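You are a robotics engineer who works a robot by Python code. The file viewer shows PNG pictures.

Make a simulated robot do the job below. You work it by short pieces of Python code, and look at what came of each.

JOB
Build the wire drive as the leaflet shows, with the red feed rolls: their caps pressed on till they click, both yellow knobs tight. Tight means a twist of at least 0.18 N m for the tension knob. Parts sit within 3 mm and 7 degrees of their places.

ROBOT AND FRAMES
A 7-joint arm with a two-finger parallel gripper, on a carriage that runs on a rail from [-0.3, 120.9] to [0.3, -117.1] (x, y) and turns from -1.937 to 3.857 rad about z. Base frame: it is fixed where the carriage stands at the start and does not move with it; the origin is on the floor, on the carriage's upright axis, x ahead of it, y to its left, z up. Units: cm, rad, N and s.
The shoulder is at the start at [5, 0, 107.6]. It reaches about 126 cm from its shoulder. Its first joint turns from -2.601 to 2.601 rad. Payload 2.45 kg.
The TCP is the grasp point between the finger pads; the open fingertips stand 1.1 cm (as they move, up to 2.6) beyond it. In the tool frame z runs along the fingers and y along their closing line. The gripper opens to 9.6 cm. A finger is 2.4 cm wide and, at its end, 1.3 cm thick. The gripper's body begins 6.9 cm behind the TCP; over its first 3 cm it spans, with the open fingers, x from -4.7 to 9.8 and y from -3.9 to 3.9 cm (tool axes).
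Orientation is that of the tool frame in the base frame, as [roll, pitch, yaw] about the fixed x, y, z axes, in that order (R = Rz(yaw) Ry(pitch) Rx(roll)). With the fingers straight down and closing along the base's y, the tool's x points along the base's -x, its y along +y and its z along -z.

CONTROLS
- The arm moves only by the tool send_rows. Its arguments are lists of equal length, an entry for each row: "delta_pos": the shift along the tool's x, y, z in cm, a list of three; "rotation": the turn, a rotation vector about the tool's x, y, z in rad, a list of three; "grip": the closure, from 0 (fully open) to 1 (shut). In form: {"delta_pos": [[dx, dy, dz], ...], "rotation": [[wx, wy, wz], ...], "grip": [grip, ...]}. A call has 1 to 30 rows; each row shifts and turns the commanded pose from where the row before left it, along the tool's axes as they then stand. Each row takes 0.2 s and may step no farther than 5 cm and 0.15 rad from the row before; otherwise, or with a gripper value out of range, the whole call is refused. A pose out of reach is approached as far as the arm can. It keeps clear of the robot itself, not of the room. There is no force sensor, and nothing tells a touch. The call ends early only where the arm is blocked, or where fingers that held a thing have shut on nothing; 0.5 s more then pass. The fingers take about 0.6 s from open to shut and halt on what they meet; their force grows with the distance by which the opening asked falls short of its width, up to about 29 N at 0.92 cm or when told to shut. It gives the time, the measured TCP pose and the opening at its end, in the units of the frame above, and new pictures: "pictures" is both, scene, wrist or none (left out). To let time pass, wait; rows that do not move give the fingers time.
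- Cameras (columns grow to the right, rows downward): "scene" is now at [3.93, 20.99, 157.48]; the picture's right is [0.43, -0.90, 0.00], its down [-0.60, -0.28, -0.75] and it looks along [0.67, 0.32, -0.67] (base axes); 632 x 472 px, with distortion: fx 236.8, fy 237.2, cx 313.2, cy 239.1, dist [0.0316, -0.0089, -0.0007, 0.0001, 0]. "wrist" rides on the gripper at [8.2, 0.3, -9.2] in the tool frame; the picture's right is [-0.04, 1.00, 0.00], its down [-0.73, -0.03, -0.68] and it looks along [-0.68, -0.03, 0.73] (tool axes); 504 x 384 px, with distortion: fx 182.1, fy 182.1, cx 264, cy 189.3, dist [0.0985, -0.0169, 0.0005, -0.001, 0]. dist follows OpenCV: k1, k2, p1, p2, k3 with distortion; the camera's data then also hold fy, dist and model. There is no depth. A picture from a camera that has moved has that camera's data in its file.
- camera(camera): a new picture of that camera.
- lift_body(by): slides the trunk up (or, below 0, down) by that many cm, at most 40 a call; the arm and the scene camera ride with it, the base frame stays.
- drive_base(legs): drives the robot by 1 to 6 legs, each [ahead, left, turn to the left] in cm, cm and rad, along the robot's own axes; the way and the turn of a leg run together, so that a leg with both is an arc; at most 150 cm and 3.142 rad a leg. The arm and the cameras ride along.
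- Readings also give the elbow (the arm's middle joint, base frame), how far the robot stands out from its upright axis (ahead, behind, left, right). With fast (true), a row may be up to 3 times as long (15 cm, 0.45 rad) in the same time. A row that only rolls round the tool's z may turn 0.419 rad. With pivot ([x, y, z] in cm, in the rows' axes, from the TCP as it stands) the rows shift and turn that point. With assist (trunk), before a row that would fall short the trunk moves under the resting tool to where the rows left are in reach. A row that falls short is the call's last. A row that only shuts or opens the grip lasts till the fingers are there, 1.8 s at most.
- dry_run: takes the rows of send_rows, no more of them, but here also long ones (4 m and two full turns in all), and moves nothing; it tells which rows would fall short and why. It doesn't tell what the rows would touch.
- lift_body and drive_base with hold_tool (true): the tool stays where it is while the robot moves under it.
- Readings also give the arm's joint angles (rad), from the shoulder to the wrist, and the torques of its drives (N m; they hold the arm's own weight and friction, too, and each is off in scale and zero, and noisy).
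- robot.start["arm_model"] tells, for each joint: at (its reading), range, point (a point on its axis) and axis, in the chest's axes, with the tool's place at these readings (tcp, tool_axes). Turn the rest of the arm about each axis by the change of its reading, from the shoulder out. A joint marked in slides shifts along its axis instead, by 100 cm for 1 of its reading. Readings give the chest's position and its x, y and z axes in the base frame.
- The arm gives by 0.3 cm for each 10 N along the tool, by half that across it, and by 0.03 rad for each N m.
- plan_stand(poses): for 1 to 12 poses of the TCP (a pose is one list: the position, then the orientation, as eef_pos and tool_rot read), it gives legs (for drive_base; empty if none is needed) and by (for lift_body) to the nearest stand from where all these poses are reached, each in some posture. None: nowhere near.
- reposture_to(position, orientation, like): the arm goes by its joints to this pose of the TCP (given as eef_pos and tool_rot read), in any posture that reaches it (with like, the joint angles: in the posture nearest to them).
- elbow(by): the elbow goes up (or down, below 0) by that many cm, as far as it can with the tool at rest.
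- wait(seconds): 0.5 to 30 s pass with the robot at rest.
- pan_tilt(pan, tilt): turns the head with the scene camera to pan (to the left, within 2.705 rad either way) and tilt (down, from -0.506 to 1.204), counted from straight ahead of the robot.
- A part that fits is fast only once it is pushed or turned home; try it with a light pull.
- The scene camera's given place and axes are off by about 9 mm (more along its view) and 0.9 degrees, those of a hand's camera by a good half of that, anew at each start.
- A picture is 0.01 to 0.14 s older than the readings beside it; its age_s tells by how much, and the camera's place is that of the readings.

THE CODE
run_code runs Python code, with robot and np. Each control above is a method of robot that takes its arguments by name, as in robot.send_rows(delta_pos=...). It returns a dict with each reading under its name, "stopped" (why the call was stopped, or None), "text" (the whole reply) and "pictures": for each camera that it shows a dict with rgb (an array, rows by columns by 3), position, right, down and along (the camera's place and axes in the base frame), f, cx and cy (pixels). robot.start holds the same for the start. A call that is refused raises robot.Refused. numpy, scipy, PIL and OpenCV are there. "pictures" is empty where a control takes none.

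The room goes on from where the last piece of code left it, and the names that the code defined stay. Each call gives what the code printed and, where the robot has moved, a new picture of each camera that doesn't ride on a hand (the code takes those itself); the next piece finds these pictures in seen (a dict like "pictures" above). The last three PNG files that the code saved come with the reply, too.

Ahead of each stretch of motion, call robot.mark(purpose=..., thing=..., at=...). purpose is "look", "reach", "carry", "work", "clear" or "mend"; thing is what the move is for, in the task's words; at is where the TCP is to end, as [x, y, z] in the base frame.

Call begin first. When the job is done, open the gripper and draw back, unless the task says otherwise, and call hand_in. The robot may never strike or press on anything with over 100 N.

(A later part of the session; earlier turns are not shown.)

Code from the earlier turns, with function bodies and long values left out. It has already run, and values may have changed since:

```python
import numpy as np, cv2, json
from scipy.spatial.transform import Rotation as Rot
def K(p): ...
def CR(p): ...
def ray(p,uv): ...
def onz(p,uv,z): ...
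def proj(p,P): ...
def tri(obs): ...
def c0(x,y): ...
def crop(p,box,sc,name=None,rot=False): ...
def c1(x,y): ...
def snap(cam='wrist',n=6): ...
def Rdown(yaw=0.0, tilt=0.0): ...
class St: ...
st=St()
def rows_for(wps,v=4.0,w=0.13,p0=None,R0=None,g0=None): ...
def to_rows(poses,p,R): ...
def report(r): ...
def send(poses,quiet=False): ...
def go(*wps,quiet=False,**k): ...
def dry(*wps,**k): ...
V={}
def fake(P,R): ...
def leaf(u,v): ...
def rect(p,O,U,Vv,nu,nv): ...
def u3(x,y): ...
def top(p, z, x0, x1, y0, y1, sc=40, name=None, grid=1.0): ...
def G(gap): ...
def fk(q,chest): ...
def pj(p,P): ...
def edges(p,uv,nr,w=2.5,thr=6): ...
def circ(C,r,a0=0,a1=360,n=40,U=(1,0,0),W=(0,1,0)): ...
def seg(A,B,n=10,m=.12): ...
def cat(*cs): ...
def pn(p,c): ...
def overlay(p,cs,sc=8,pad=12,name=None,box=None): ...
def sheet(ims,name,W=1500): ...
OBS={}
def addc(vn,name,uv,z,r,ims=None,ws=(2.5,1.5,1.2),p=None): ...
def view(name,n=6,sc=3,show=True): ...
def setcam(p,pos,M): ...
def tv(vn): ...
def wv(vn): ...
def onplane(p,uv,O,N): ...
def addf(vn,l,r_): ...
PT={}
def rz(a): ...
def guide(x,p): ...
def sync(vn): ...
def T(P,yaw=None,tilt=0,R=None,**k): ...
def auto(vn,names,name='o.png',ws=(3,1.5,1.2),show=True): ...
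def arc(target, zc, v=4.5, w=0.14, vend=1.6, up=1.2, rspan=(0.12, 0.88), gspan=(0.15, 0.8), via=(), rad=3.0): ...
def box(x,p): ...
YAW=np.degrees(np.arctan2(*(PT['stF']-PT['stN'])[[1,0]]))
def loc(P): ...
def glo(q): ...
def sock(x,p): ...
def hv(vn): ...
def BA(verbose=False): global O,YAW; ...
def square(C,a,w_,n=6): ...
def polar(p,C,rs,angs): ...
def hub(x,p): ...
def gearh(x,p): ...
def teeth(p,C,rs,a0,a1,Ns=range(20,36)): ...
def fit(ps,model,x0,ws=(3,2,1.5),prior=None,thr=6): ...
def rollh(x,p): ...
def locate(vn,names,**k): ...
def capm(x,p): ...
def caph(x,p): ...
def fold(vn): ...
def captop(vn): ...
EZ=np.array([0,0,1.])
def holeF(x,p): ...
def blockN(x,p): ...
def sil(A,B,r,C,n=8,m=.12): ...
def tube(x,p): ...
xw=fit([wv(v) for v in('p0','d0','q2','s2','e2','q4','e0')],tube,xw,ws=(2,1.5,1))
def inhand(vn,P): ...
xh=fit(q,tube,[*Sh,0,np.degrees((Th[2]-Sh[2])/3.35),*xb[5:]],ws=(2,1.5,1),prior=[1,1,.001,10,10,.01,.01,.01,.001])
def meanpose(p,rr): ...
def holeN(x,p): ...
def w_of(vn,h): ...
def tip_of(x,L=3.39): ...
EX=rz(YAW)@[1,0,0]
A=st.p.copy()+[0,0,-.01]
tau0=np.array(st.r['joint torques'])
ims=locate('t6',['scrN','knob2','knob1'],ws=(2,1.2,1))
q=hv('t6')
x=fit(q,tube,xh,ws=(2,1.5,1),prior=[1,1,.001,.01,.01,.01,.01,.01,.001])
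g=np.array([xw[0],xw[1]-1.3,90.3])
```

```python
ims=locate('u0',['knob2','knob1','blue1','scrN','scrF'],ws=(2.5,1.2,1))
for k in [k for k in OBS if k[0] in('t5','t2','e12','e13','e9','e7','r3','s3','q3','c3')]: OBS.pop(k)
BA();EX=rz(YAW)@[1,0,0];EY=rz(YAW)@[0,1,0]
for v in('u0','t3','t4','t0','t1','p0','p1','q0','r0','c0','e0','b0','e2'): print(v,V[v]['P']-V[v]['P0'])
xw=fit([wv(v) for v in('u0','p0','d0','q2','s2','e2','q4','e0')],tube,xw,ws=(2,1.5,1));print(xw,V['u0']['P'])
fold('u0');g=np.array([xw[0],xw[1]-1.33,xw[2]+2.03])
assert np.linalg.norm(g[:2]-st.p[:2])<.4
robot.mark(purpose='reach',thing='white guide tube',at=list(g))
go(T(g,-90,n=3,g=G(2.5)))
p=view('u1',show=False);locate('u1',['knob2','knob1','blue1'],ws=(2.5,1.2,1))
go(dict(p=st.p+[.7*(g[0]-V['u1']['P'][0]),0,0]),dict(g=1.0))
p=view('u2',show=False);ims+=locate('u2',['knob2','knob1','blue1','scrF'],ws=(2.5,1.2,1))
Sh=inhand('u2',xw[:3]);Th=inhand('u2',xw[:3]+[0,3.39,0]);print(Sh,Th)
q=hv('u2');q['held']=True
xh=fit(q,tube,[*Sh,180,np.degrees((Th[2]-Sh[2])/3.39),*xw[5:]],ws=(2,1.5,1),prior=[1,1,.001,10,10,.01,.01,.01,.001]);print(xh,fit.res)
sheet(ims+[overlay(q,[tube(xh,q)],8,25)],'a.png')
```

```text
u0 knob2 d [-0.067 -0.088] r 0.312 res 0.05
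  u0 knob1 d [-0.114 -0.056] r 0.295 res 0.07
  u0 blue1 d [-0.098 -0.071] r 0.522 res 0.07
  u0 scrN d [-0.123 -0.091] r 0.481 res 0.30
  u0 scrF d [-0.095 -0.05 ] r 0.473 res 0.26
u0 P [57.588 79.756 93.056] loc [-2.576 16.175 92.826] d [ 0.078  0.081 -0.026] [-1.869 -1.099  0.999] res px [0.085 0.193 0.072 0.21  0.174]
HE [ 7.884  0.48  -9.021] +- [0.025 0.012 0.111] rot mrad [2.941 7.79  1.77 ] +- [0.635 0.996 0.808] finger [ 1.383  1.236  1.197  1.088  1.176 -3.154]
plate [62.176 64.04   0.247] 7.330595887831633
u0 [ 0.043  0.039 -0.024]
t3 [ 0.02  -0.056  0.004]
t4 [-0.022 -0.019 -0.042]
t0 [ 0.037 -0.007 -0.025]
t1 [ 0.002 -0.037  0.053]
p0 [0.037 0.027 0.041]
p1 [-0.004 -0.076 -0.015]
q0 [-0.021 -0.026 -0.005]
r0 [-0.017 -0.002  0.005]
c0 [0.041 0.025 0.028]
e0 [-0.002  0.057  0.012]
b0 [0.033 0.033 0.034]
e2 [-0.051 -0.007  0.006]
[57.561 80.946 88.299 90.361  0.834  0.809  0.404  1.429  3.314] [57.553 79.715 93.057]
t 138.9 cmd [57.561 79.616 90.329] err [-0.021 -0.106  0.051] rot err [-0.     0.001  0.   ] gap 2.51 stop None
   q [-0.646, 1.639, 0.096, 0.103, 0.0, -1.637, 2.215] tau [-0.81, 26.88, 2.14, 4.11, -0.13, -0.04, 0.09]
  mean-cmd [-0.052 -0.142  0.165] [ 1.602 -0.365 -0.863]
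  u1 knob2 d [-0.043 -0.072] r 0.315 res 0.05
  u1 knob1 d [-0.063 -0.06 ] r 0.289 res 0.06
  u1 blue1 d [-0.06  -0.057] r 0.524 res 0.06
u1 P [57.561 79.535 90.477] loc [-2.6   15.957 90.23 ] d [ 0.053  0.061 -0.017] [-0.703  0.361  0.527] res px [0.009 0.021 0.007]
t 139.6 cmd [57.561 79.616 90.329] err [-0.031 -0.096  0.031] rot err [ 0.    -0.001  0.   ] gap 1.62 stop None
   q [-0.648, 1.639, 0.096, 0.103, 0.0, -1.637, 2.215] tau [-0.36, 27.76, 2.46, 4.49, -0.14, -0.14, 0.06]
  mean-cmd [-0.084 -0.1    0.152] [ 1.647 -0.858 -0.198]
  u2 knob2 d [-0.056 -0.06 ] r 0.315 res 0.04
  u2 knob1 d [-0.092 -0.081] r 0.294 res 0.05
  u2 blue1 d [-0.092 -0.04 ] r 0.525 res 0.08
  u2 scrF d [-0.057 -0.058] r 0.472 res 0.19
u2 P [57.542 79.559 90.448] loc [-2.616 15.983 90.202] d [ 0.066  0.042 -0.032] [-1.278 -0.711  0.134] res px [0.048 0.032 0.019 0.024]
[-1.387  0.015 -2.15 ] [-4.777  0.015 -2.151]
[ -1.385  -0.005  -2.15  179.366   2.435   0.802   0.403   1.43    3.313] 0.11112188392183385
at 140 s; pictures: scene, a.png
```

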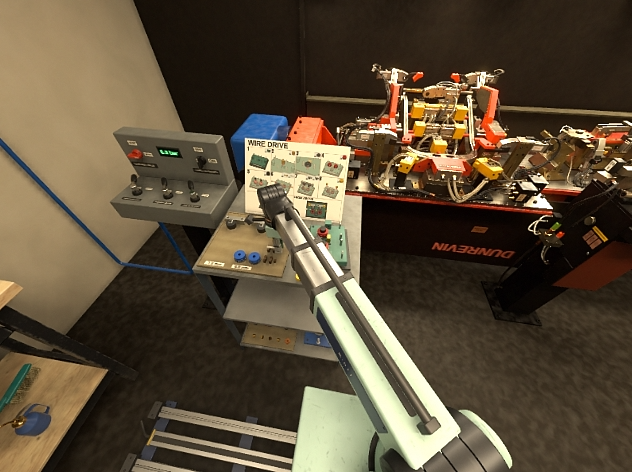

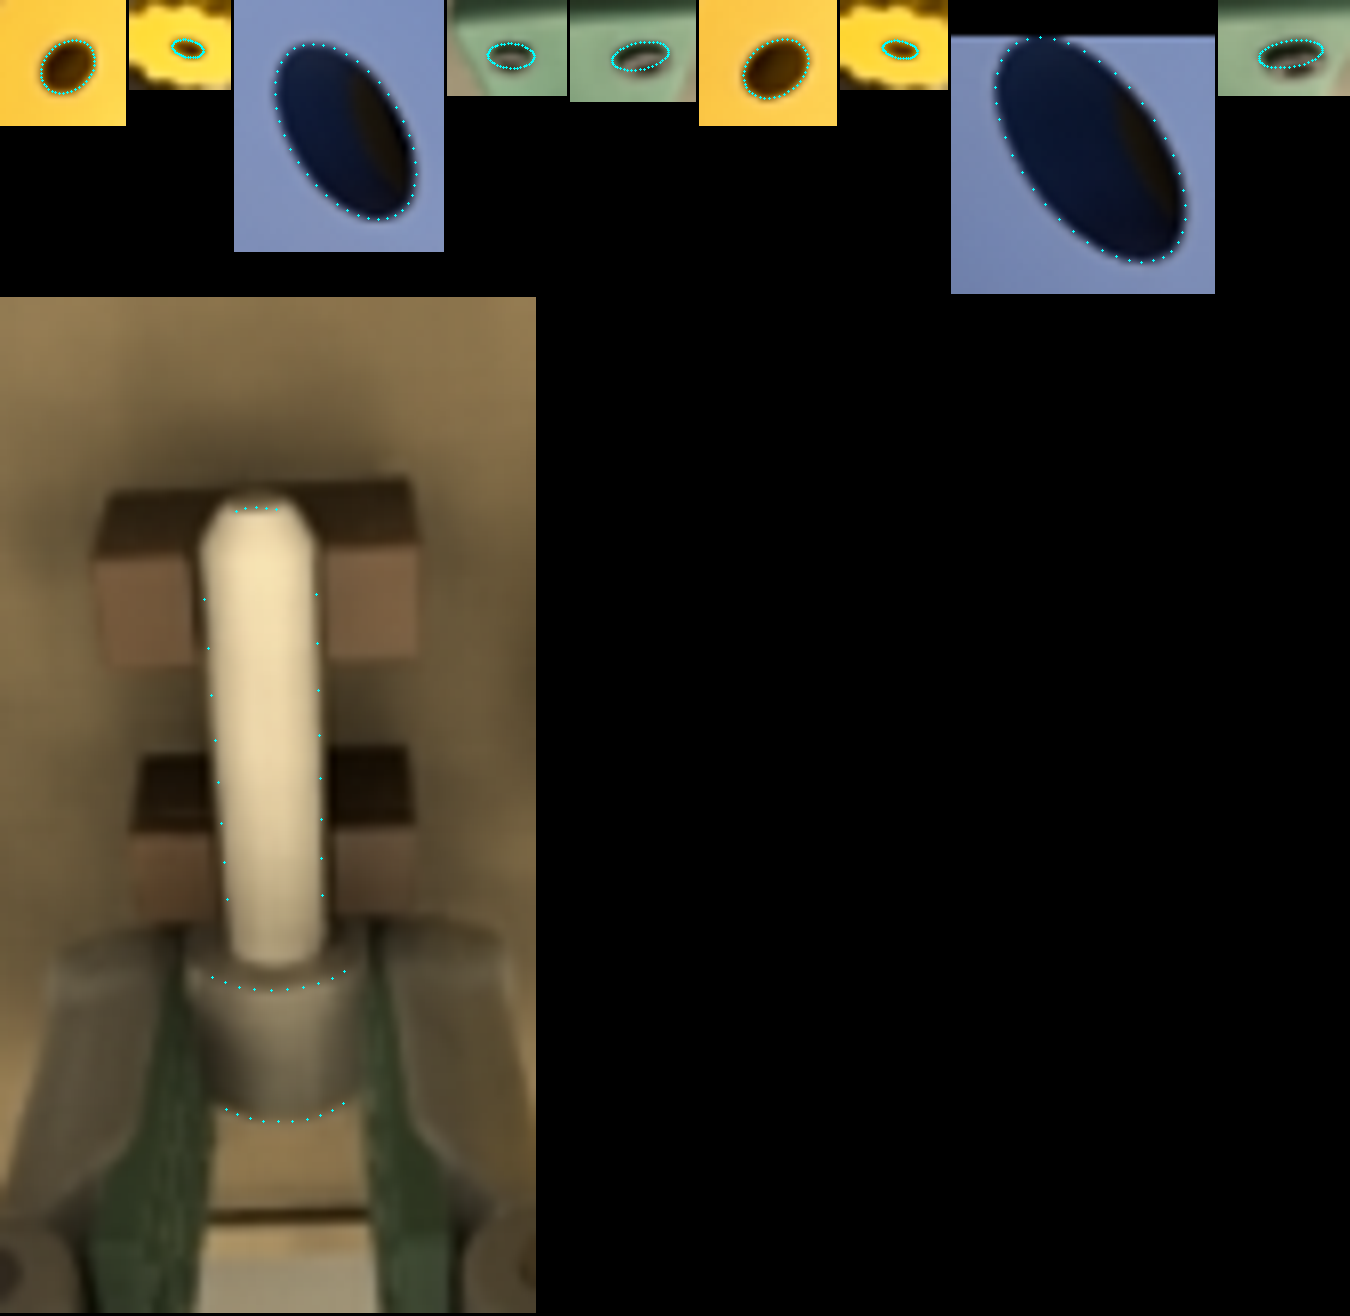

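```python
fold('u2');xh0=xh.copy();xh[2]=-2.16;xh[4]=0
yw=YAW+.5
pre=glo([14.3,-2.045,91.02+2.16]);print(pre)
robot.mark(purpose='carry',thing='white guide tube',at=list(pre))
send(arc(T(pre,yw),99,v=3,vend=.8,up=.8,rspan=(.12,.85),rad=2.5))
p=view('u3')
```

```text
[76.62  63.836 93.427]
t 143.9 cmd [76.62  63.836 93.427] err [-0.11  -0.136  0.033] rot err [-0.003 -0.005 -0.   ] gap 1.62 stop None
   q [-0.323, 1.667, 0.145, 0.152, -0.003, -1.665, 0.183] tau [-0.04, 31.55, 3.29, 6.09, -0.14, -0.09, 0.11]
  mean-cmd [-0.138 -0.126 -0.034] [-2.761 -3.107 -0.128]
at 144 s; pictures: scene, u3.png
```

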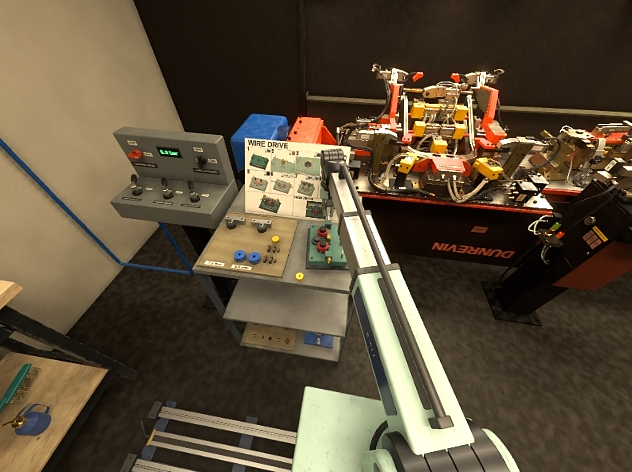

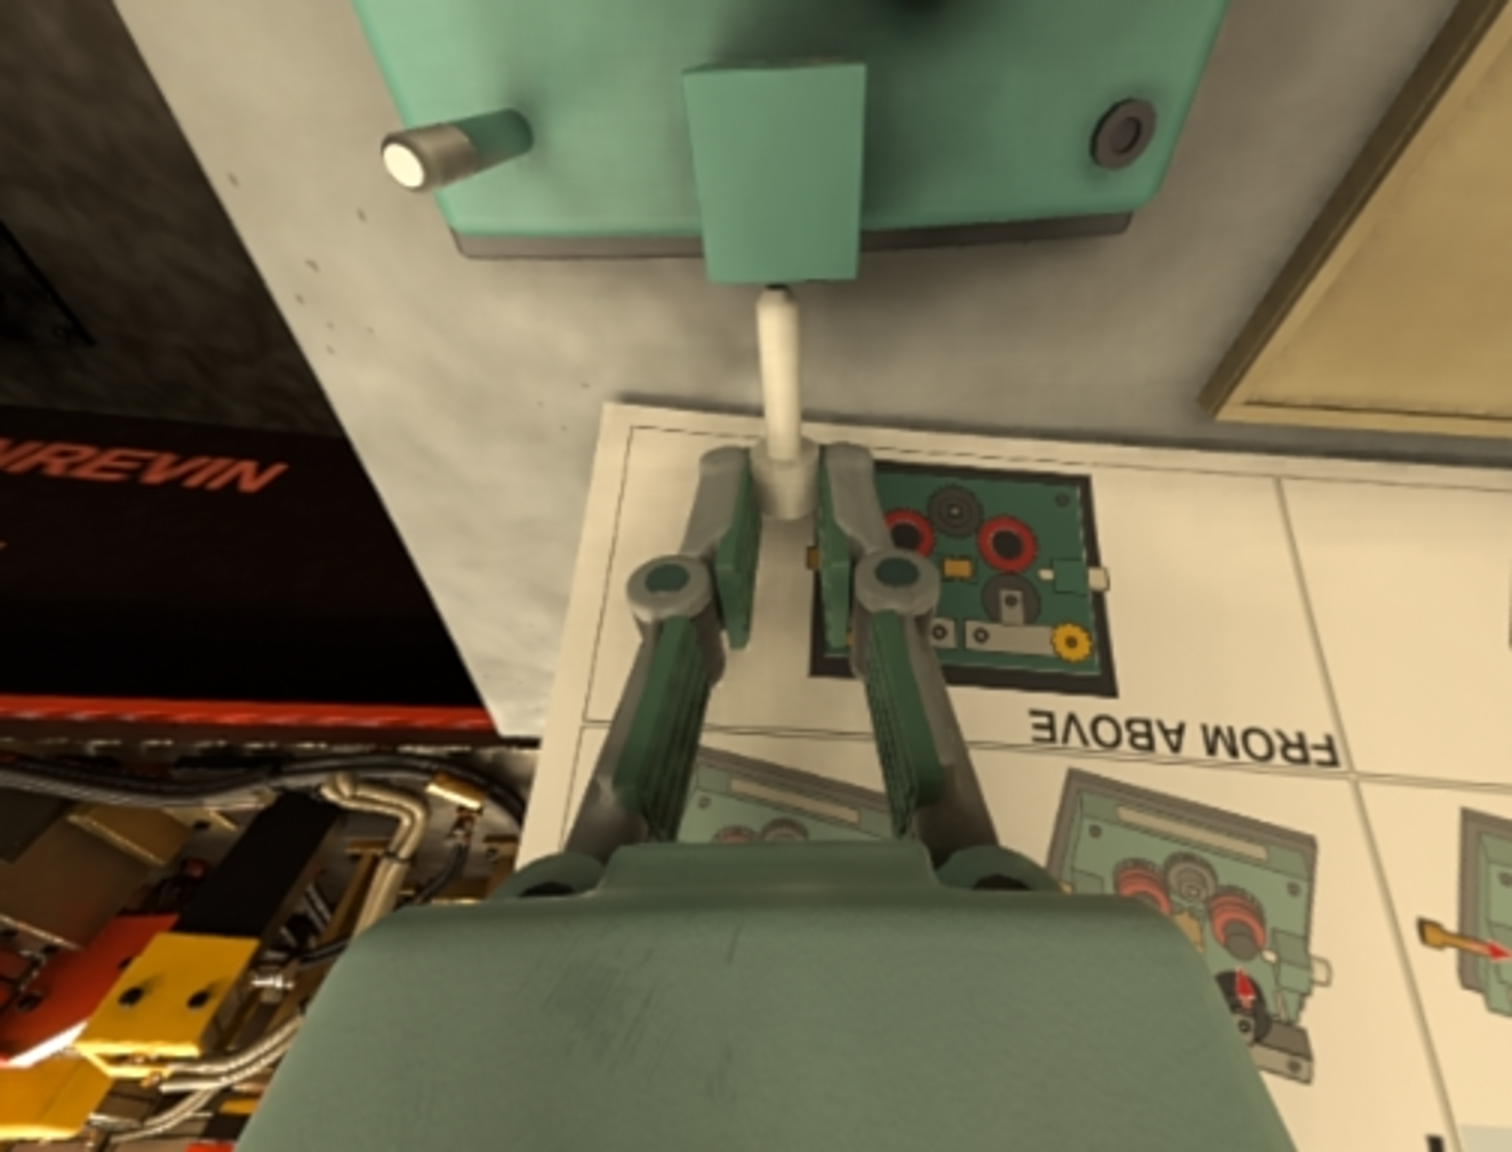

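```python
ims=locate('u3',['stF','scrF'],ws=(2.5,1.2,1))
def blockT(x,p):
    xi,xo,yc,h,zt=x[:5];c=lambda i,j:glo([i,yc+j*h,zt]);return cat(seg(c(xi,-1),c(xi,1)),seg(c(xi,1),c(xo,1)),seg(c(xi,-1),c(xo,-1)),seg(c(xo,-1),c(xo,1)))
p=wv('u3');xt=fit(p,blockT,[6.65,9.05,-2.045,1.18,92.29],ws=(2,1.5,1),prior=[1,1,1,1,.001],thr=3);print(xt)
for v in('u1','u2','u3'):
    q=hv(v);q['held']=True;x=fit(q,tube,xh0,ws=(2,1.5,1),prior=[1,1,.001,10,10,.01,.1,.01,.001]);print(v,x,fit.res)
x[2]=-2.16;x[4]=0;xh=x
print('shoulder',loc(w_of('u3',xh[:3])),'tip',loc(w_of('u3',tip_of(xh))),(V['u3']['R']*Rdown(YAW).inv()).as_rotvec()*1e3)
sheet(ims+[overlay(p,[blockT(xt,p)],6,8),overlay(q,[tube(xh,q)],8,10),overlay(hv('u2'),[tube(xh,q)],8,10),overlay(hv('u1'),[tube(xh,q)],8,10)],'a.png')
```

```text
u3 stF d [-0.109 -0.019] r 0.207 res 0.04
  u3 scrF d [-0.063  0.081] r 0.491 res 0.36
u3 P [76.58  63.714 93.298] loc [14.245 -2.162 93.051] d [ 0.098  0.003 -0.096] [-0.713  0.602  5.213] res px [0.02  0.028]
[ 6.646  9.012 -2.058  1.178 92.29 ]
u1 [ -1.419  -0.015  -2.15  179.905   2.323   0.796   0.398   1.431   3.313] 0.13203751494224497
u2 [ -1.381  -0.005  -2.15  179.38    2.346   0.797   0.403   1.43    3.313] 0.12803502062260336
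u3 [ -1.38   -0.016  -2.15  179.739   3.134   0.805   0.361   1.429   3.313] 0.15247327051345771
shoulder [12.869 -2.205 90.888] tip [ 9.479 -2.236 90.881] [-3.477 -2.497 13.813]
at 144 s; pictures: a.png
```

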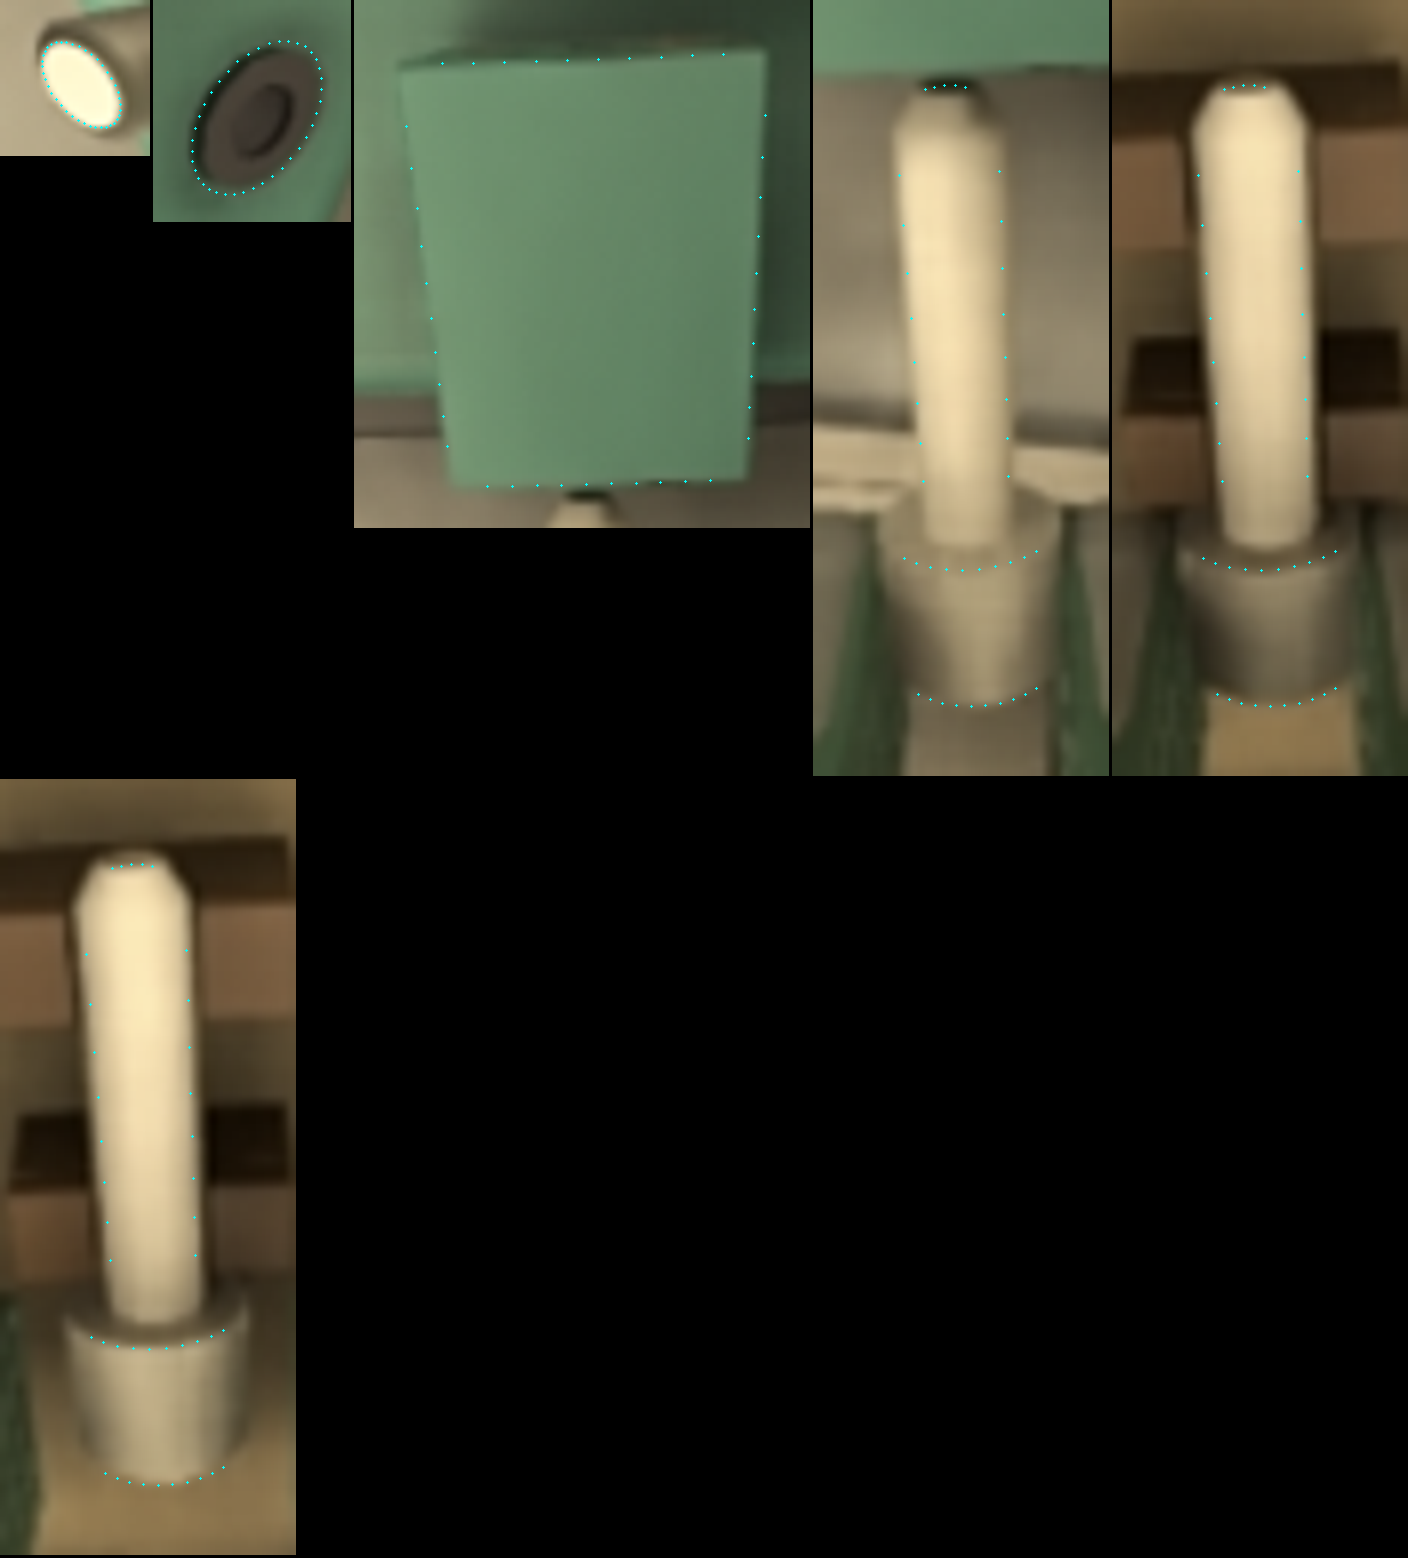

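```python
fold('u3');yw=YAW+.35
robot.mark(purpose='work',thing='white guide tube',at=list(glo([10.4,-2.045,93.17])))
go(T(glo([14.05,-2.05,93.15]),yw,n=2))
p=view('u4',show=False);ims=locate('u4',['stF','scrF'],ws=(2.5,1.2,1))
p=wv('u4');xt=fit(p,blockT,[6.65,9.02,-2.05,1.18,92.29],ws=(2,1.5,1),prior=[1,1,1,1,.001],thr=3);print(xt)
tp=loc(w_of('u4',tip_of(xh)));print('tip',tp,(V['u4']['R']*Rdown(YAW).inv()).as_rotvec()*1e3)
fold('u4');e=np.array([0,xt[2]-tp[1],91.0-tp[2]]);print(e);assert np.linalg.norm(e)<.2
A=st.p+rz(YAW)@(e*.7);tau0=np.array(st.r['joint torques']);rem=loc(w_of('u4',xh[:3]))[0]-9.02;print(rem)
go(dict(p=A-EX*.2),dict(p=A-EX*1.1,n=3))
p=view('u5',show=False);ims+=locate('u5',['stF','scrF'],ws=(2.5,1.2,1));print(np.array(st.r['joint torques'])-tau0)
q=hv('u5');q['held']=True
sheet(ims+[overlay(q,[tube(xh,q)],8,18)],'a.png')
```

```text
t 144.7 cmd [76.373 63.8   93.397] err [ 0.127  0.15  -0.007] rot err [ 0.003 -0.001 -0.006] gap 1.62 stop None
   q [-0.323, 1.669, 0.145, 0.152, 0.003, -1.665, 0.194] tau [0.04, 32.68, 3.13, 5.34, -0.07, -0.09, 0.11]
  mean-cmd [0.083 0.08  0.029] [ 3.411 -0.417 -7.093]
  u4 stF d [-0.055  0.067] r 0.204 res 0.09
  u4 scrF d [0.029 0.129] r 0.489 res 0.30
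u4 P [76.476 63.836 93.37 ] loc [14.157 -2.027 93.123] d [ 0.02  -0.044 -0.056] [-0.8    0.859  8.116] res px [0.021 0.032]
[ 6.648  9.009 -2.062  1.177 92.29 ]
tip [ 9.386 -2.056 90.964] [2.61  0.445 7.13 ]
[ 0.    -0.006  0.036]
3.756425821427383
t 145.9 cmd [75.386 63.691 93.395] err [-0.056 -0.021  0.005] rot err [ 0.001 -0.003 -0.007] gap 1.62 stop None
   q [-0.326, 1.67, 0.14, 0.147, 0.005, -1.667, 0.195] tau [-0.56, 32.06, 3.13, 5.51, 0.11, -0.3, 0.16]
  mean-cmd [-0.016  0.021  0.051] [ 1.903 -1.527 -7.621]
  u5 stF d [-0.102 -0.015] r 0.213 res 0.10
  u5 scrF d [-0.053  0.052] r 0.492 res 0.28
u5 P [75.461 63.724 93.384] loc [13.136 -2.008 93.137] d [ 0.091  0.011 -0.063] [-1.025  0.706  4.966] res px [0.025 0.033]
[-0.6  -0.62  0.    0.17  0.18 -0.21  0.05]
at 146 s; pictures: scene, a.png
```

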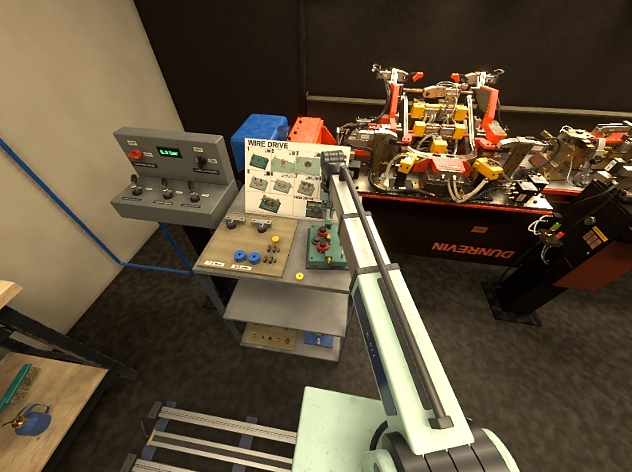

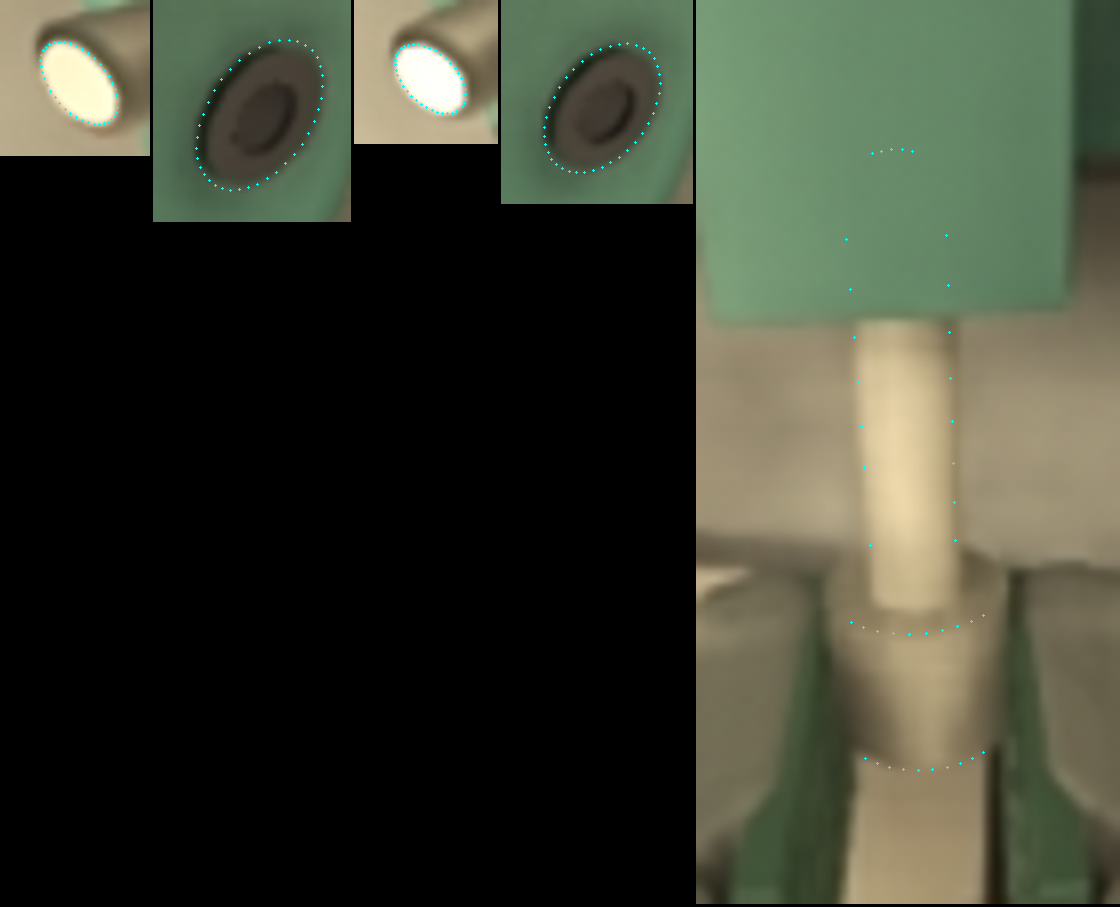

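```python
A=A-EY*.03
go(dict(p=A-EX*3.4,n=5))
if abs(st.r['joint torques'][5]-tau0[5])<1.5:
    go(dict(p=A-EX*4.15,n=3),dict(n=1))
p=view('u6',show=False);ims=locate('u6',['stF','scrF'],ws=(2.5,1.2,1));print(np.array(st.r['joint torques'])-tau0)
q=hv('u6');q['held']=True
print('shoulder',loc(w_of('u6',xh[:3])))
sheet(ims+[overlay(q,[tube(xh,q)],8,18)],'a.png')
for n in('A1s','A1p','A2p','A2s'): print(n,PT[n])
for n in('stN','pvN','pvF','stF'): print(n,loc(PT[n]))
z=PT['A1s'][2]
sheet([top(wv(v),z,64,73,84.5,107.5,60) for v in('p1','q0')],'b.png')
```

```text
t 147.4 cmd [73.108 63.368 93.395] err [-0.108 -0.068  0.105] rot err [ 0.002 -0.004 -0.003] gap 1.62 stop None
   q [-0.333, 1.674, 0.129, 0.134, 0.003, -1.67, 0.201] tau [-1.7, 30.26, 2.8, 4.97, 0.81, -0.43, 0.19]
t 148.5 cmd [72.364 63.273 93.395] err [0.256 0.087 0.025] rot err [ 0.003 -0.009 -0.006] gap 1.62 stop None
   q [-0.335, 1.676, 0.126, 0.133, 0.002, -1.667, 0.202] tau [-2.67, 27.19, -3.14, -6.56, 1.21, -2.72, 0.11]
  mean-cmd [0.292 0.092 0.122] [ 2.192 -7.777 -5.539]
  u6 stF d [-0.041 -0.022] r 0.215 res 0.08
  u6 scrF d [0.006 0.028] r 0.499 res 0.31
u6 P [72.694 63.382 93.477] loc [10.348 -1.995 93.23 ] d [ 0.038  0.017 -0.04 ] [-1.876  0.708  3.874] res px [0.036 0.046]
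[ -2.71  -5.49  -6.27 -11.9    1.28  -2.63   0.  ]
shoulder [ 8.983 -2.014 91.061]
A1s [69.817 87.224 89.077]
A1p [69.803 93.207 89.083]
A2p [69.791 98.4   89.079]
A2s [ 69.787 104.398  89.077]
stN [-7.404 -6.674 93.304]
pvN [-1.391 -6.67  92.505]
pvF [ 1.422 -6.673 92.5  ]
stF [ 7.463 -6.674 93.308]
at 148 s; pictures: scene, a.png, b.png
```

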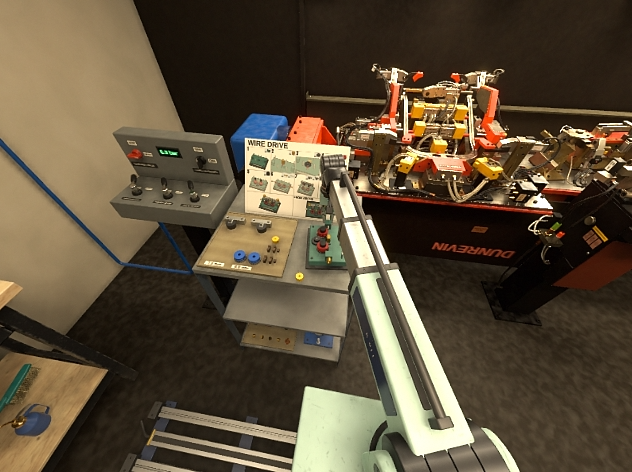

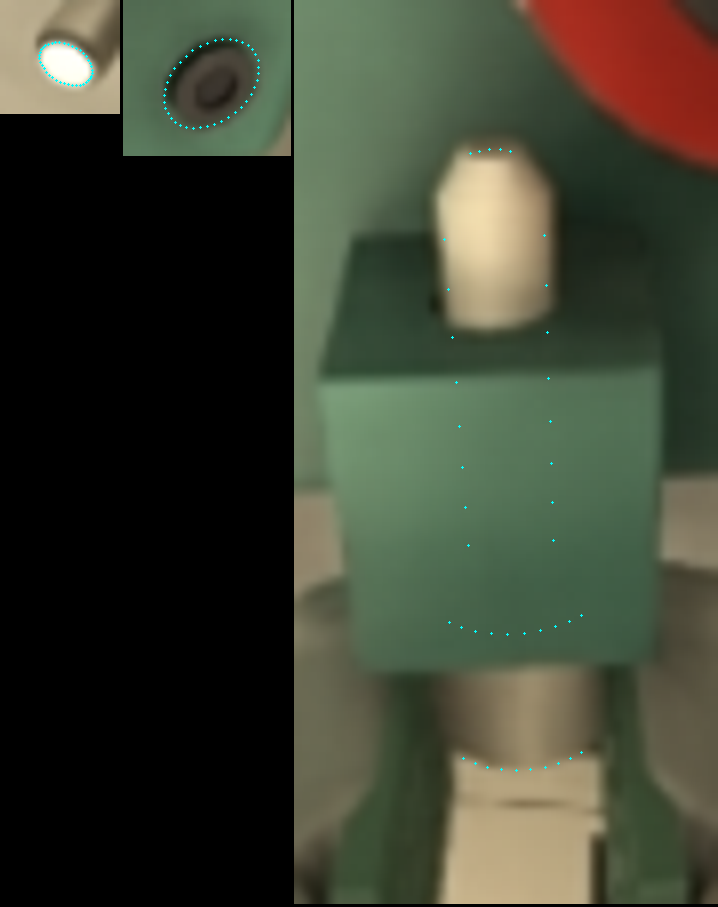

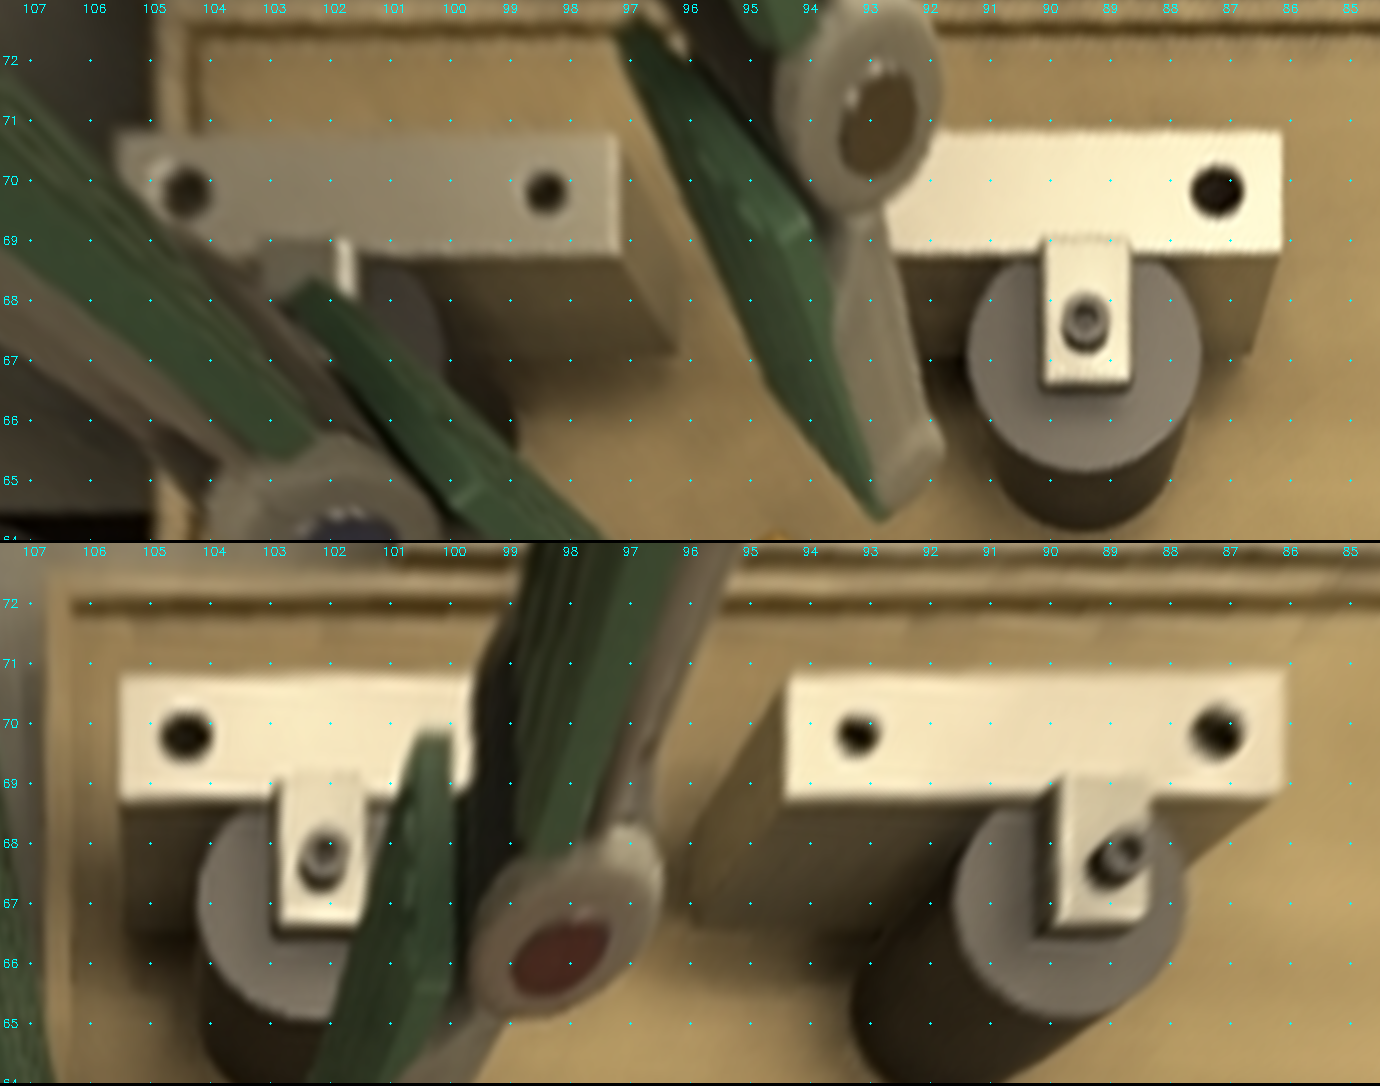

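```python
robot.mark(purpose='clear',thing='white guide tube',at=[73,63.4,97.5])
go(dict(p=A-EX*3.85),dict(g=G(3.1)),dict(p=A-EX*3.4+[0,0,.6]),quiet=True)
st.R=Rot.from_rotvec([.001,-.002,-.003])*st.R
g=np.array([69.8,92.9,89.92])
robot.mark(purpose='reach',thing='first pressure arm',at=list(g))
send(arc(T(g+[0,0,3.4],90,g=G(3.3)),98.3,v=4,rspan=(.1,.92)))
p=view('a0');ims=locate('a0',['A1s','A1p','A2p','A2s','blue1','blue2'],ws=(2.5,1.2,1));sheet(ims,'a.png')
```

```text
t 153.0 cmd [69.8  92.9  93.32] err [-0.27 -0.11  0.1 ] rot err [-0.002  0.003  0.004] gap 3.11 stop None
   q [-0.688, 1.66, 0.187, 0.192, 0.0, -1.663, -0.89] tau [-0.56, 35.04, 2.94, 4.98, -0.12, -0.11, 0.08]
  mean-cmd [-0.266 -0.021  0.113] [-3.295  2.019  3.236]
  a0 A1s d [-0.084  0.105] r 0.450 res 0.04
  a0 A1p d [-0.089  0.072] r 0.336 res 0.06
  a0 A2p d [-0.087  0.065] r 0.331 res 0.06
  a0 A2s d [-0.106  0.002] r 0.412 res 0.11
blue1 out
blue2 out
a0 P [69.619 92.763 93.492] loc [11.047 27.538 93.245] d [ 0.085 -0.117  0.06 ] [ 0.67  -0.21  -0.818] res px [0.017 0.047 0.11  0.089]
at 153 s; pictures: scene, a0.png, a.png
```

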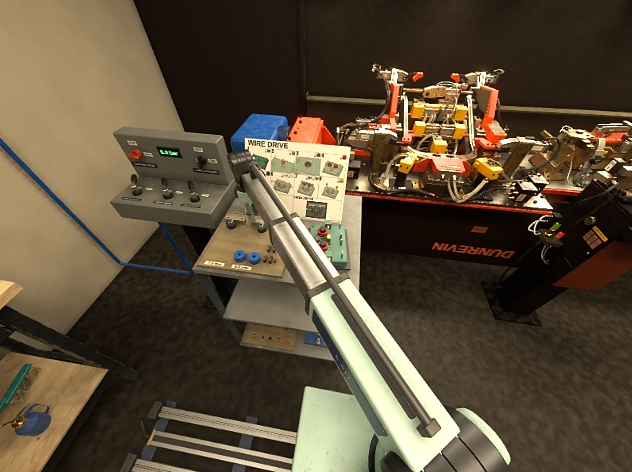

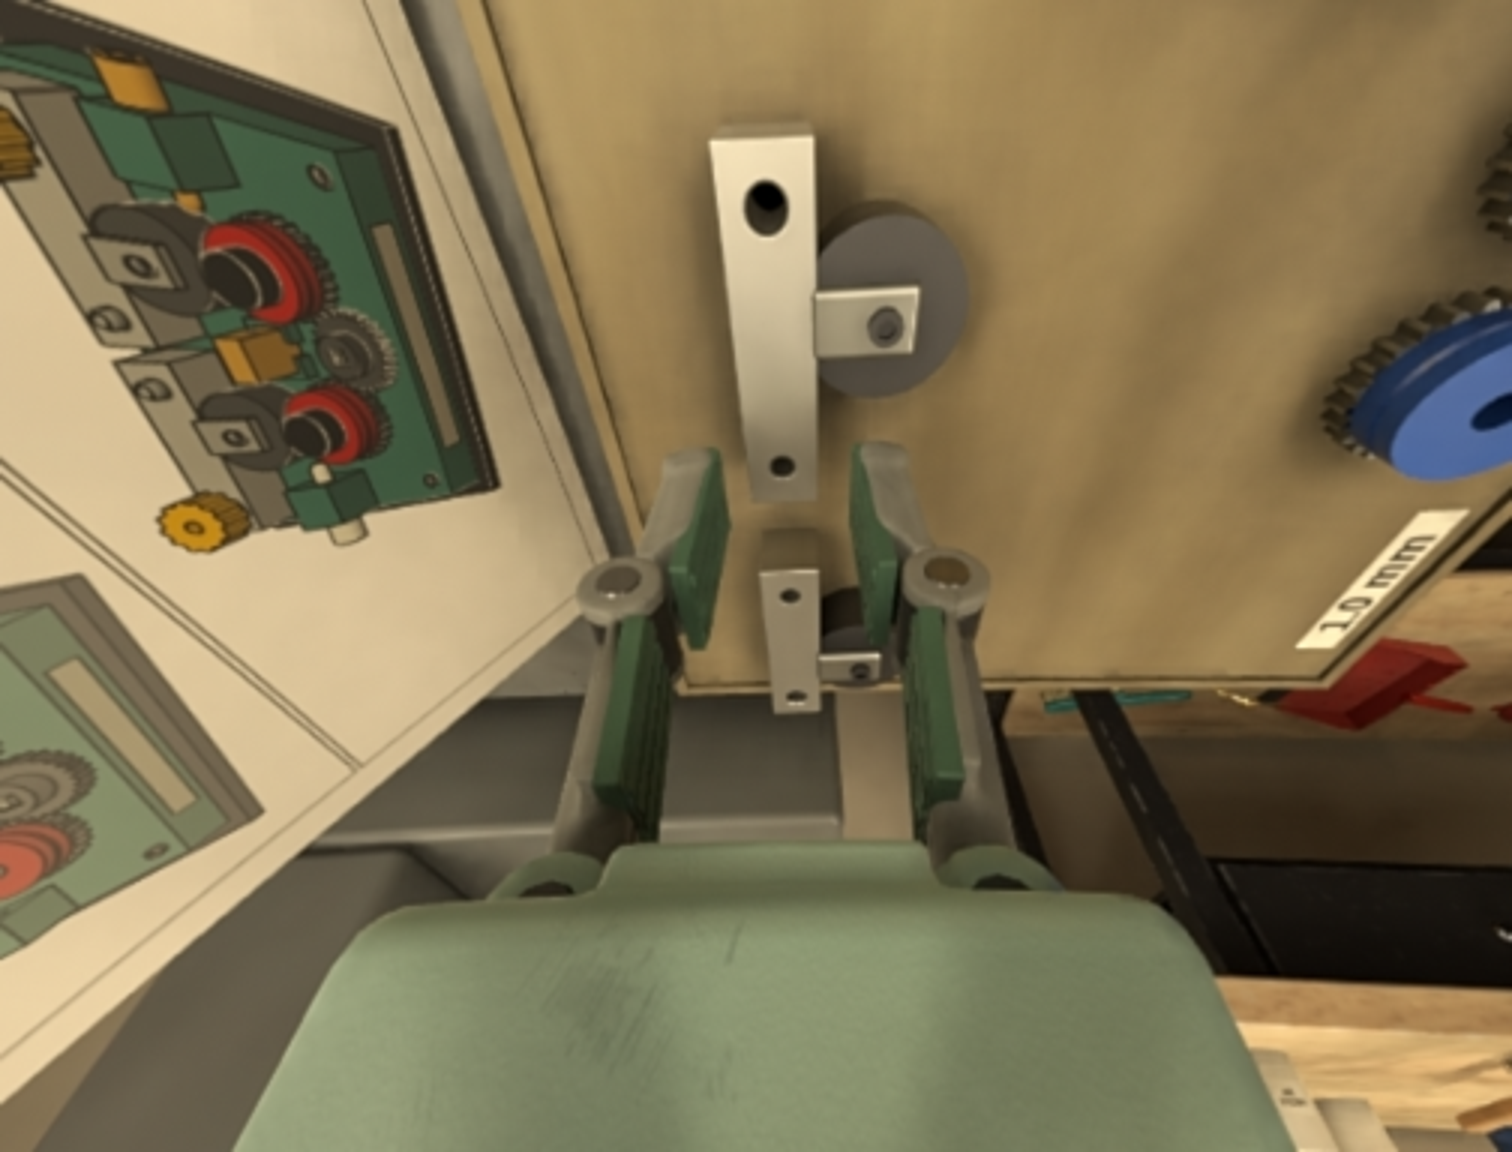

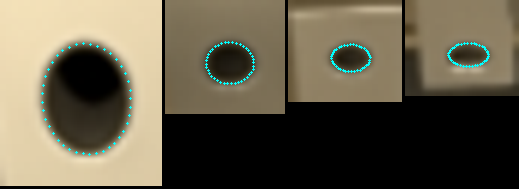

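```python
fold('a0');g=np.array([69.78,92.82,89.95])
robot.mark(purpose='reach',thing='first pressure arm',at=list(g))
go(T(g+[0,0,2.3],90.1,n=2),T(g,90.1,n=3))
p=view('a1',show=False);locate('a1',['A1s','A1p','A2p','A2s'],ws=(2.5,1.2,1))
go(dict(p=st.p+[.6*(69.805-V['a1']['P'][0]),0,0]),dict(g=1.0))
p=view('a2',show=False);ims=locate('a2',['A1s','A1p','A2p','A2s'],ws=(2.5,1.2,1))
for n in('A1s','A1p'): del OBS['a2',n]
def armh(x,p):
    # x: small hole xyz, heading to big hole, pitch
    S=np.array(x[:3]);a,b=np.radians(x[3:5]);d=np.array([np.cos(a)*np.cos(b),np.sin(a)*np.cos(b),np.sin(b)]);U=np.cross(EZ,d);U/=np.linalg.norm(U)
    return cat(circ(S,x[5],n=24,U=d,W=U),circ(S+6.0*d,x[6],n=24,U=d,W=U))
Sh=inhand('a2',PT['A1p']);print(Sh,inhand('a2',PT['A1s']))
q=hv('a2');xh=fit(q,armh,[*Sh,180,0,.33,.44],ws=(2.5,1.5,1),prior=[1,1,.001,10,10,.1,.1]);print(xh,fit.res)
sheet(ims+[overlay(q,[armh(xh,q)],5,45)],'a.png')
```

```text
t 154.5 cmd [69.78 92.82 89.95] err [ 0.01  0.21 -0.2 ] rot err [-0.002  0.003  0.   ] gap 3.11 stop None
   q [-0.688, 1.616, 0.187, 0.192, 0.0, -1.62, -0.888] tau [-0.47, 35.26, 1.46, 3.02, -0.17, -0.1, 0.04]
  mean-cmd [-0.014  0.257 -0.172] [-3.121  2.048  0.048]
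  a1 A1s d [-0.108  0.062] r 0.454 res 0.07
  a1 A1p d [-0.11   0.022] r 0.344 res 0.08
  a1 A2p d [-0.106 -0.015] r 0.326 res 0.05
  a1 A2s d [-0.119 -0.081] r 0.414 res 0.18
a1 P [69.873 93.003 89.841] loc [11.329 27.744 89.595] d [ 0.107 -0.075  0.063] [ 1.054 -0.038 -0.291] res px [0.011 0.008 0.068 0.066]
t 155.1 cmd [69.739 92.82  89.95 ] err [ 0.101  0.31  -0.15 ] rot err [-0.002  0.003  0.   ] gap 2.0 stop None
   q [-0.688, 1.616, 0.187, 0.194, 0.0, -1.62, -0.887] tau [-0.86, 35.62, 2.15, 4.16, -0.06, -0.2, 0.09]
  mean-cmd [ 0.114  0.332 -0.175] [-3.262  2.35  -0.926]
  a2 A1s d [0.007 0.074] r 0.456 res 0.07
  a2 A1p d [0.044 0.046] r 0.342 res 0.05
  a2 A2p d [-0.004  0.02 ] r 0.330 res 0.04
  a2 A2s d [-0.011 -0.027] r 0.415 res 0.20
a2 P [69.846 93.07  89.817] loc [11.312 27.814 89.57 ] d [-0.007 -0.082  0.042] [ 0.857 -0.    -0.749] res px [0.064 0.566 0.056 0.074]
[ 0.139  0.041 -0.734] [-5.844  0.029 -0.754]
[  0.138   0.002  -0.734 179.681   0.622   0.347   0.456] 0.07797922275884686
at 155 s; pictures: scene, a.png
```

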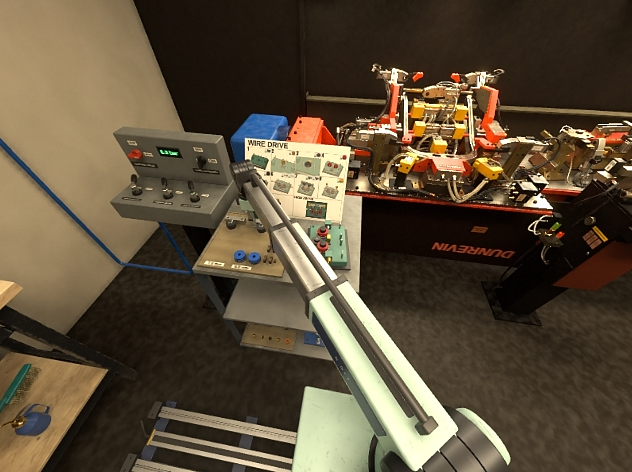

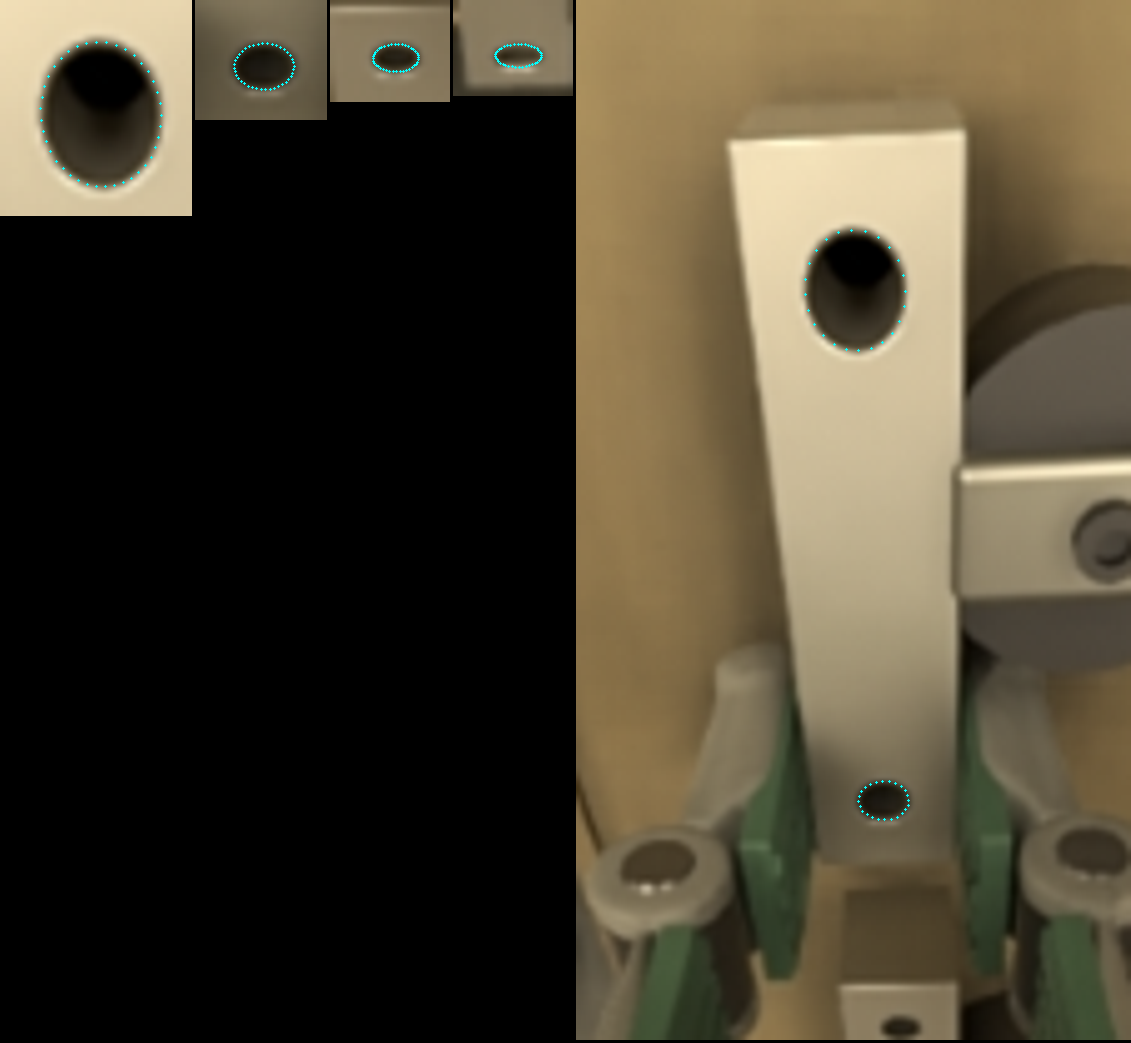

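```python
fold('a2');xh0=xh.copy()
yw=YAW+.3;tg=PT['stF']-rz(yw)@[xh[0],xh[1],0]
robot.mark(purpose='carry',thing='first pressure arm',at=[tg[0],tg[1],92.8])
go(dict(p=st.p+[0,0,.5]),dict(p=st.p+[0,0,2.0],n=2))
p=view('a3',show=False);q=hv('a3');x=fit(q,armh,xh,ws=(3,1.5,1),prior=[1,1,.001,10,10,.1,.1]);print(x,fit.res)
overlay(q,[armh(xh,q)],4,45,'a.png')
assert abs(x[4]-xh[4])<2 and fit.res<.2
send(arc(T([tg[0],tg[1],97.3],yw),99,v=2.5,vend=.8,rspan=(.1,.9),rad=2.5))
p=view('a4')
```

```text
t 156.2 cmd [69.846 93.07  91.817] err [-0.006 -0.06  -0.027] rot err [ 0.003 -0.002  0.002] gap 2.0 stop None
   q [-0.688, 1.641, 0.187, 0.194, 0.002, -1.641, -0.888] tau [-0.08, 39.01, 2.72, 4.88, -0.24, -0.37, 0.07]
  mean-cmd [-0.029  0.038 -0.028] [ 2.142 -2.113  1.659]
[  0.14    0.006  -0.734 179.666   0.247   0.351   0.464] 0.10800302507436738
t 160.8 cmd [70.293 58.352 97.3  ] err [-0.023 -0.022 -0.17 ] rot err [ 0.004 -0.001  0.001] gap 2.0 stop None
   q [-0.276, 1.733, 0.112, 0.117, 0.002, -1.731, 0.14] tau [-0.14, 31.14, 6.0, 8.94, 0.0, -0.4, 0.0]
  mean-cmd [ 0.014  0.048 -0.213] [2.231 0.479 0.043]
at 161 s; pictures: scene, a.png, a4.png
```

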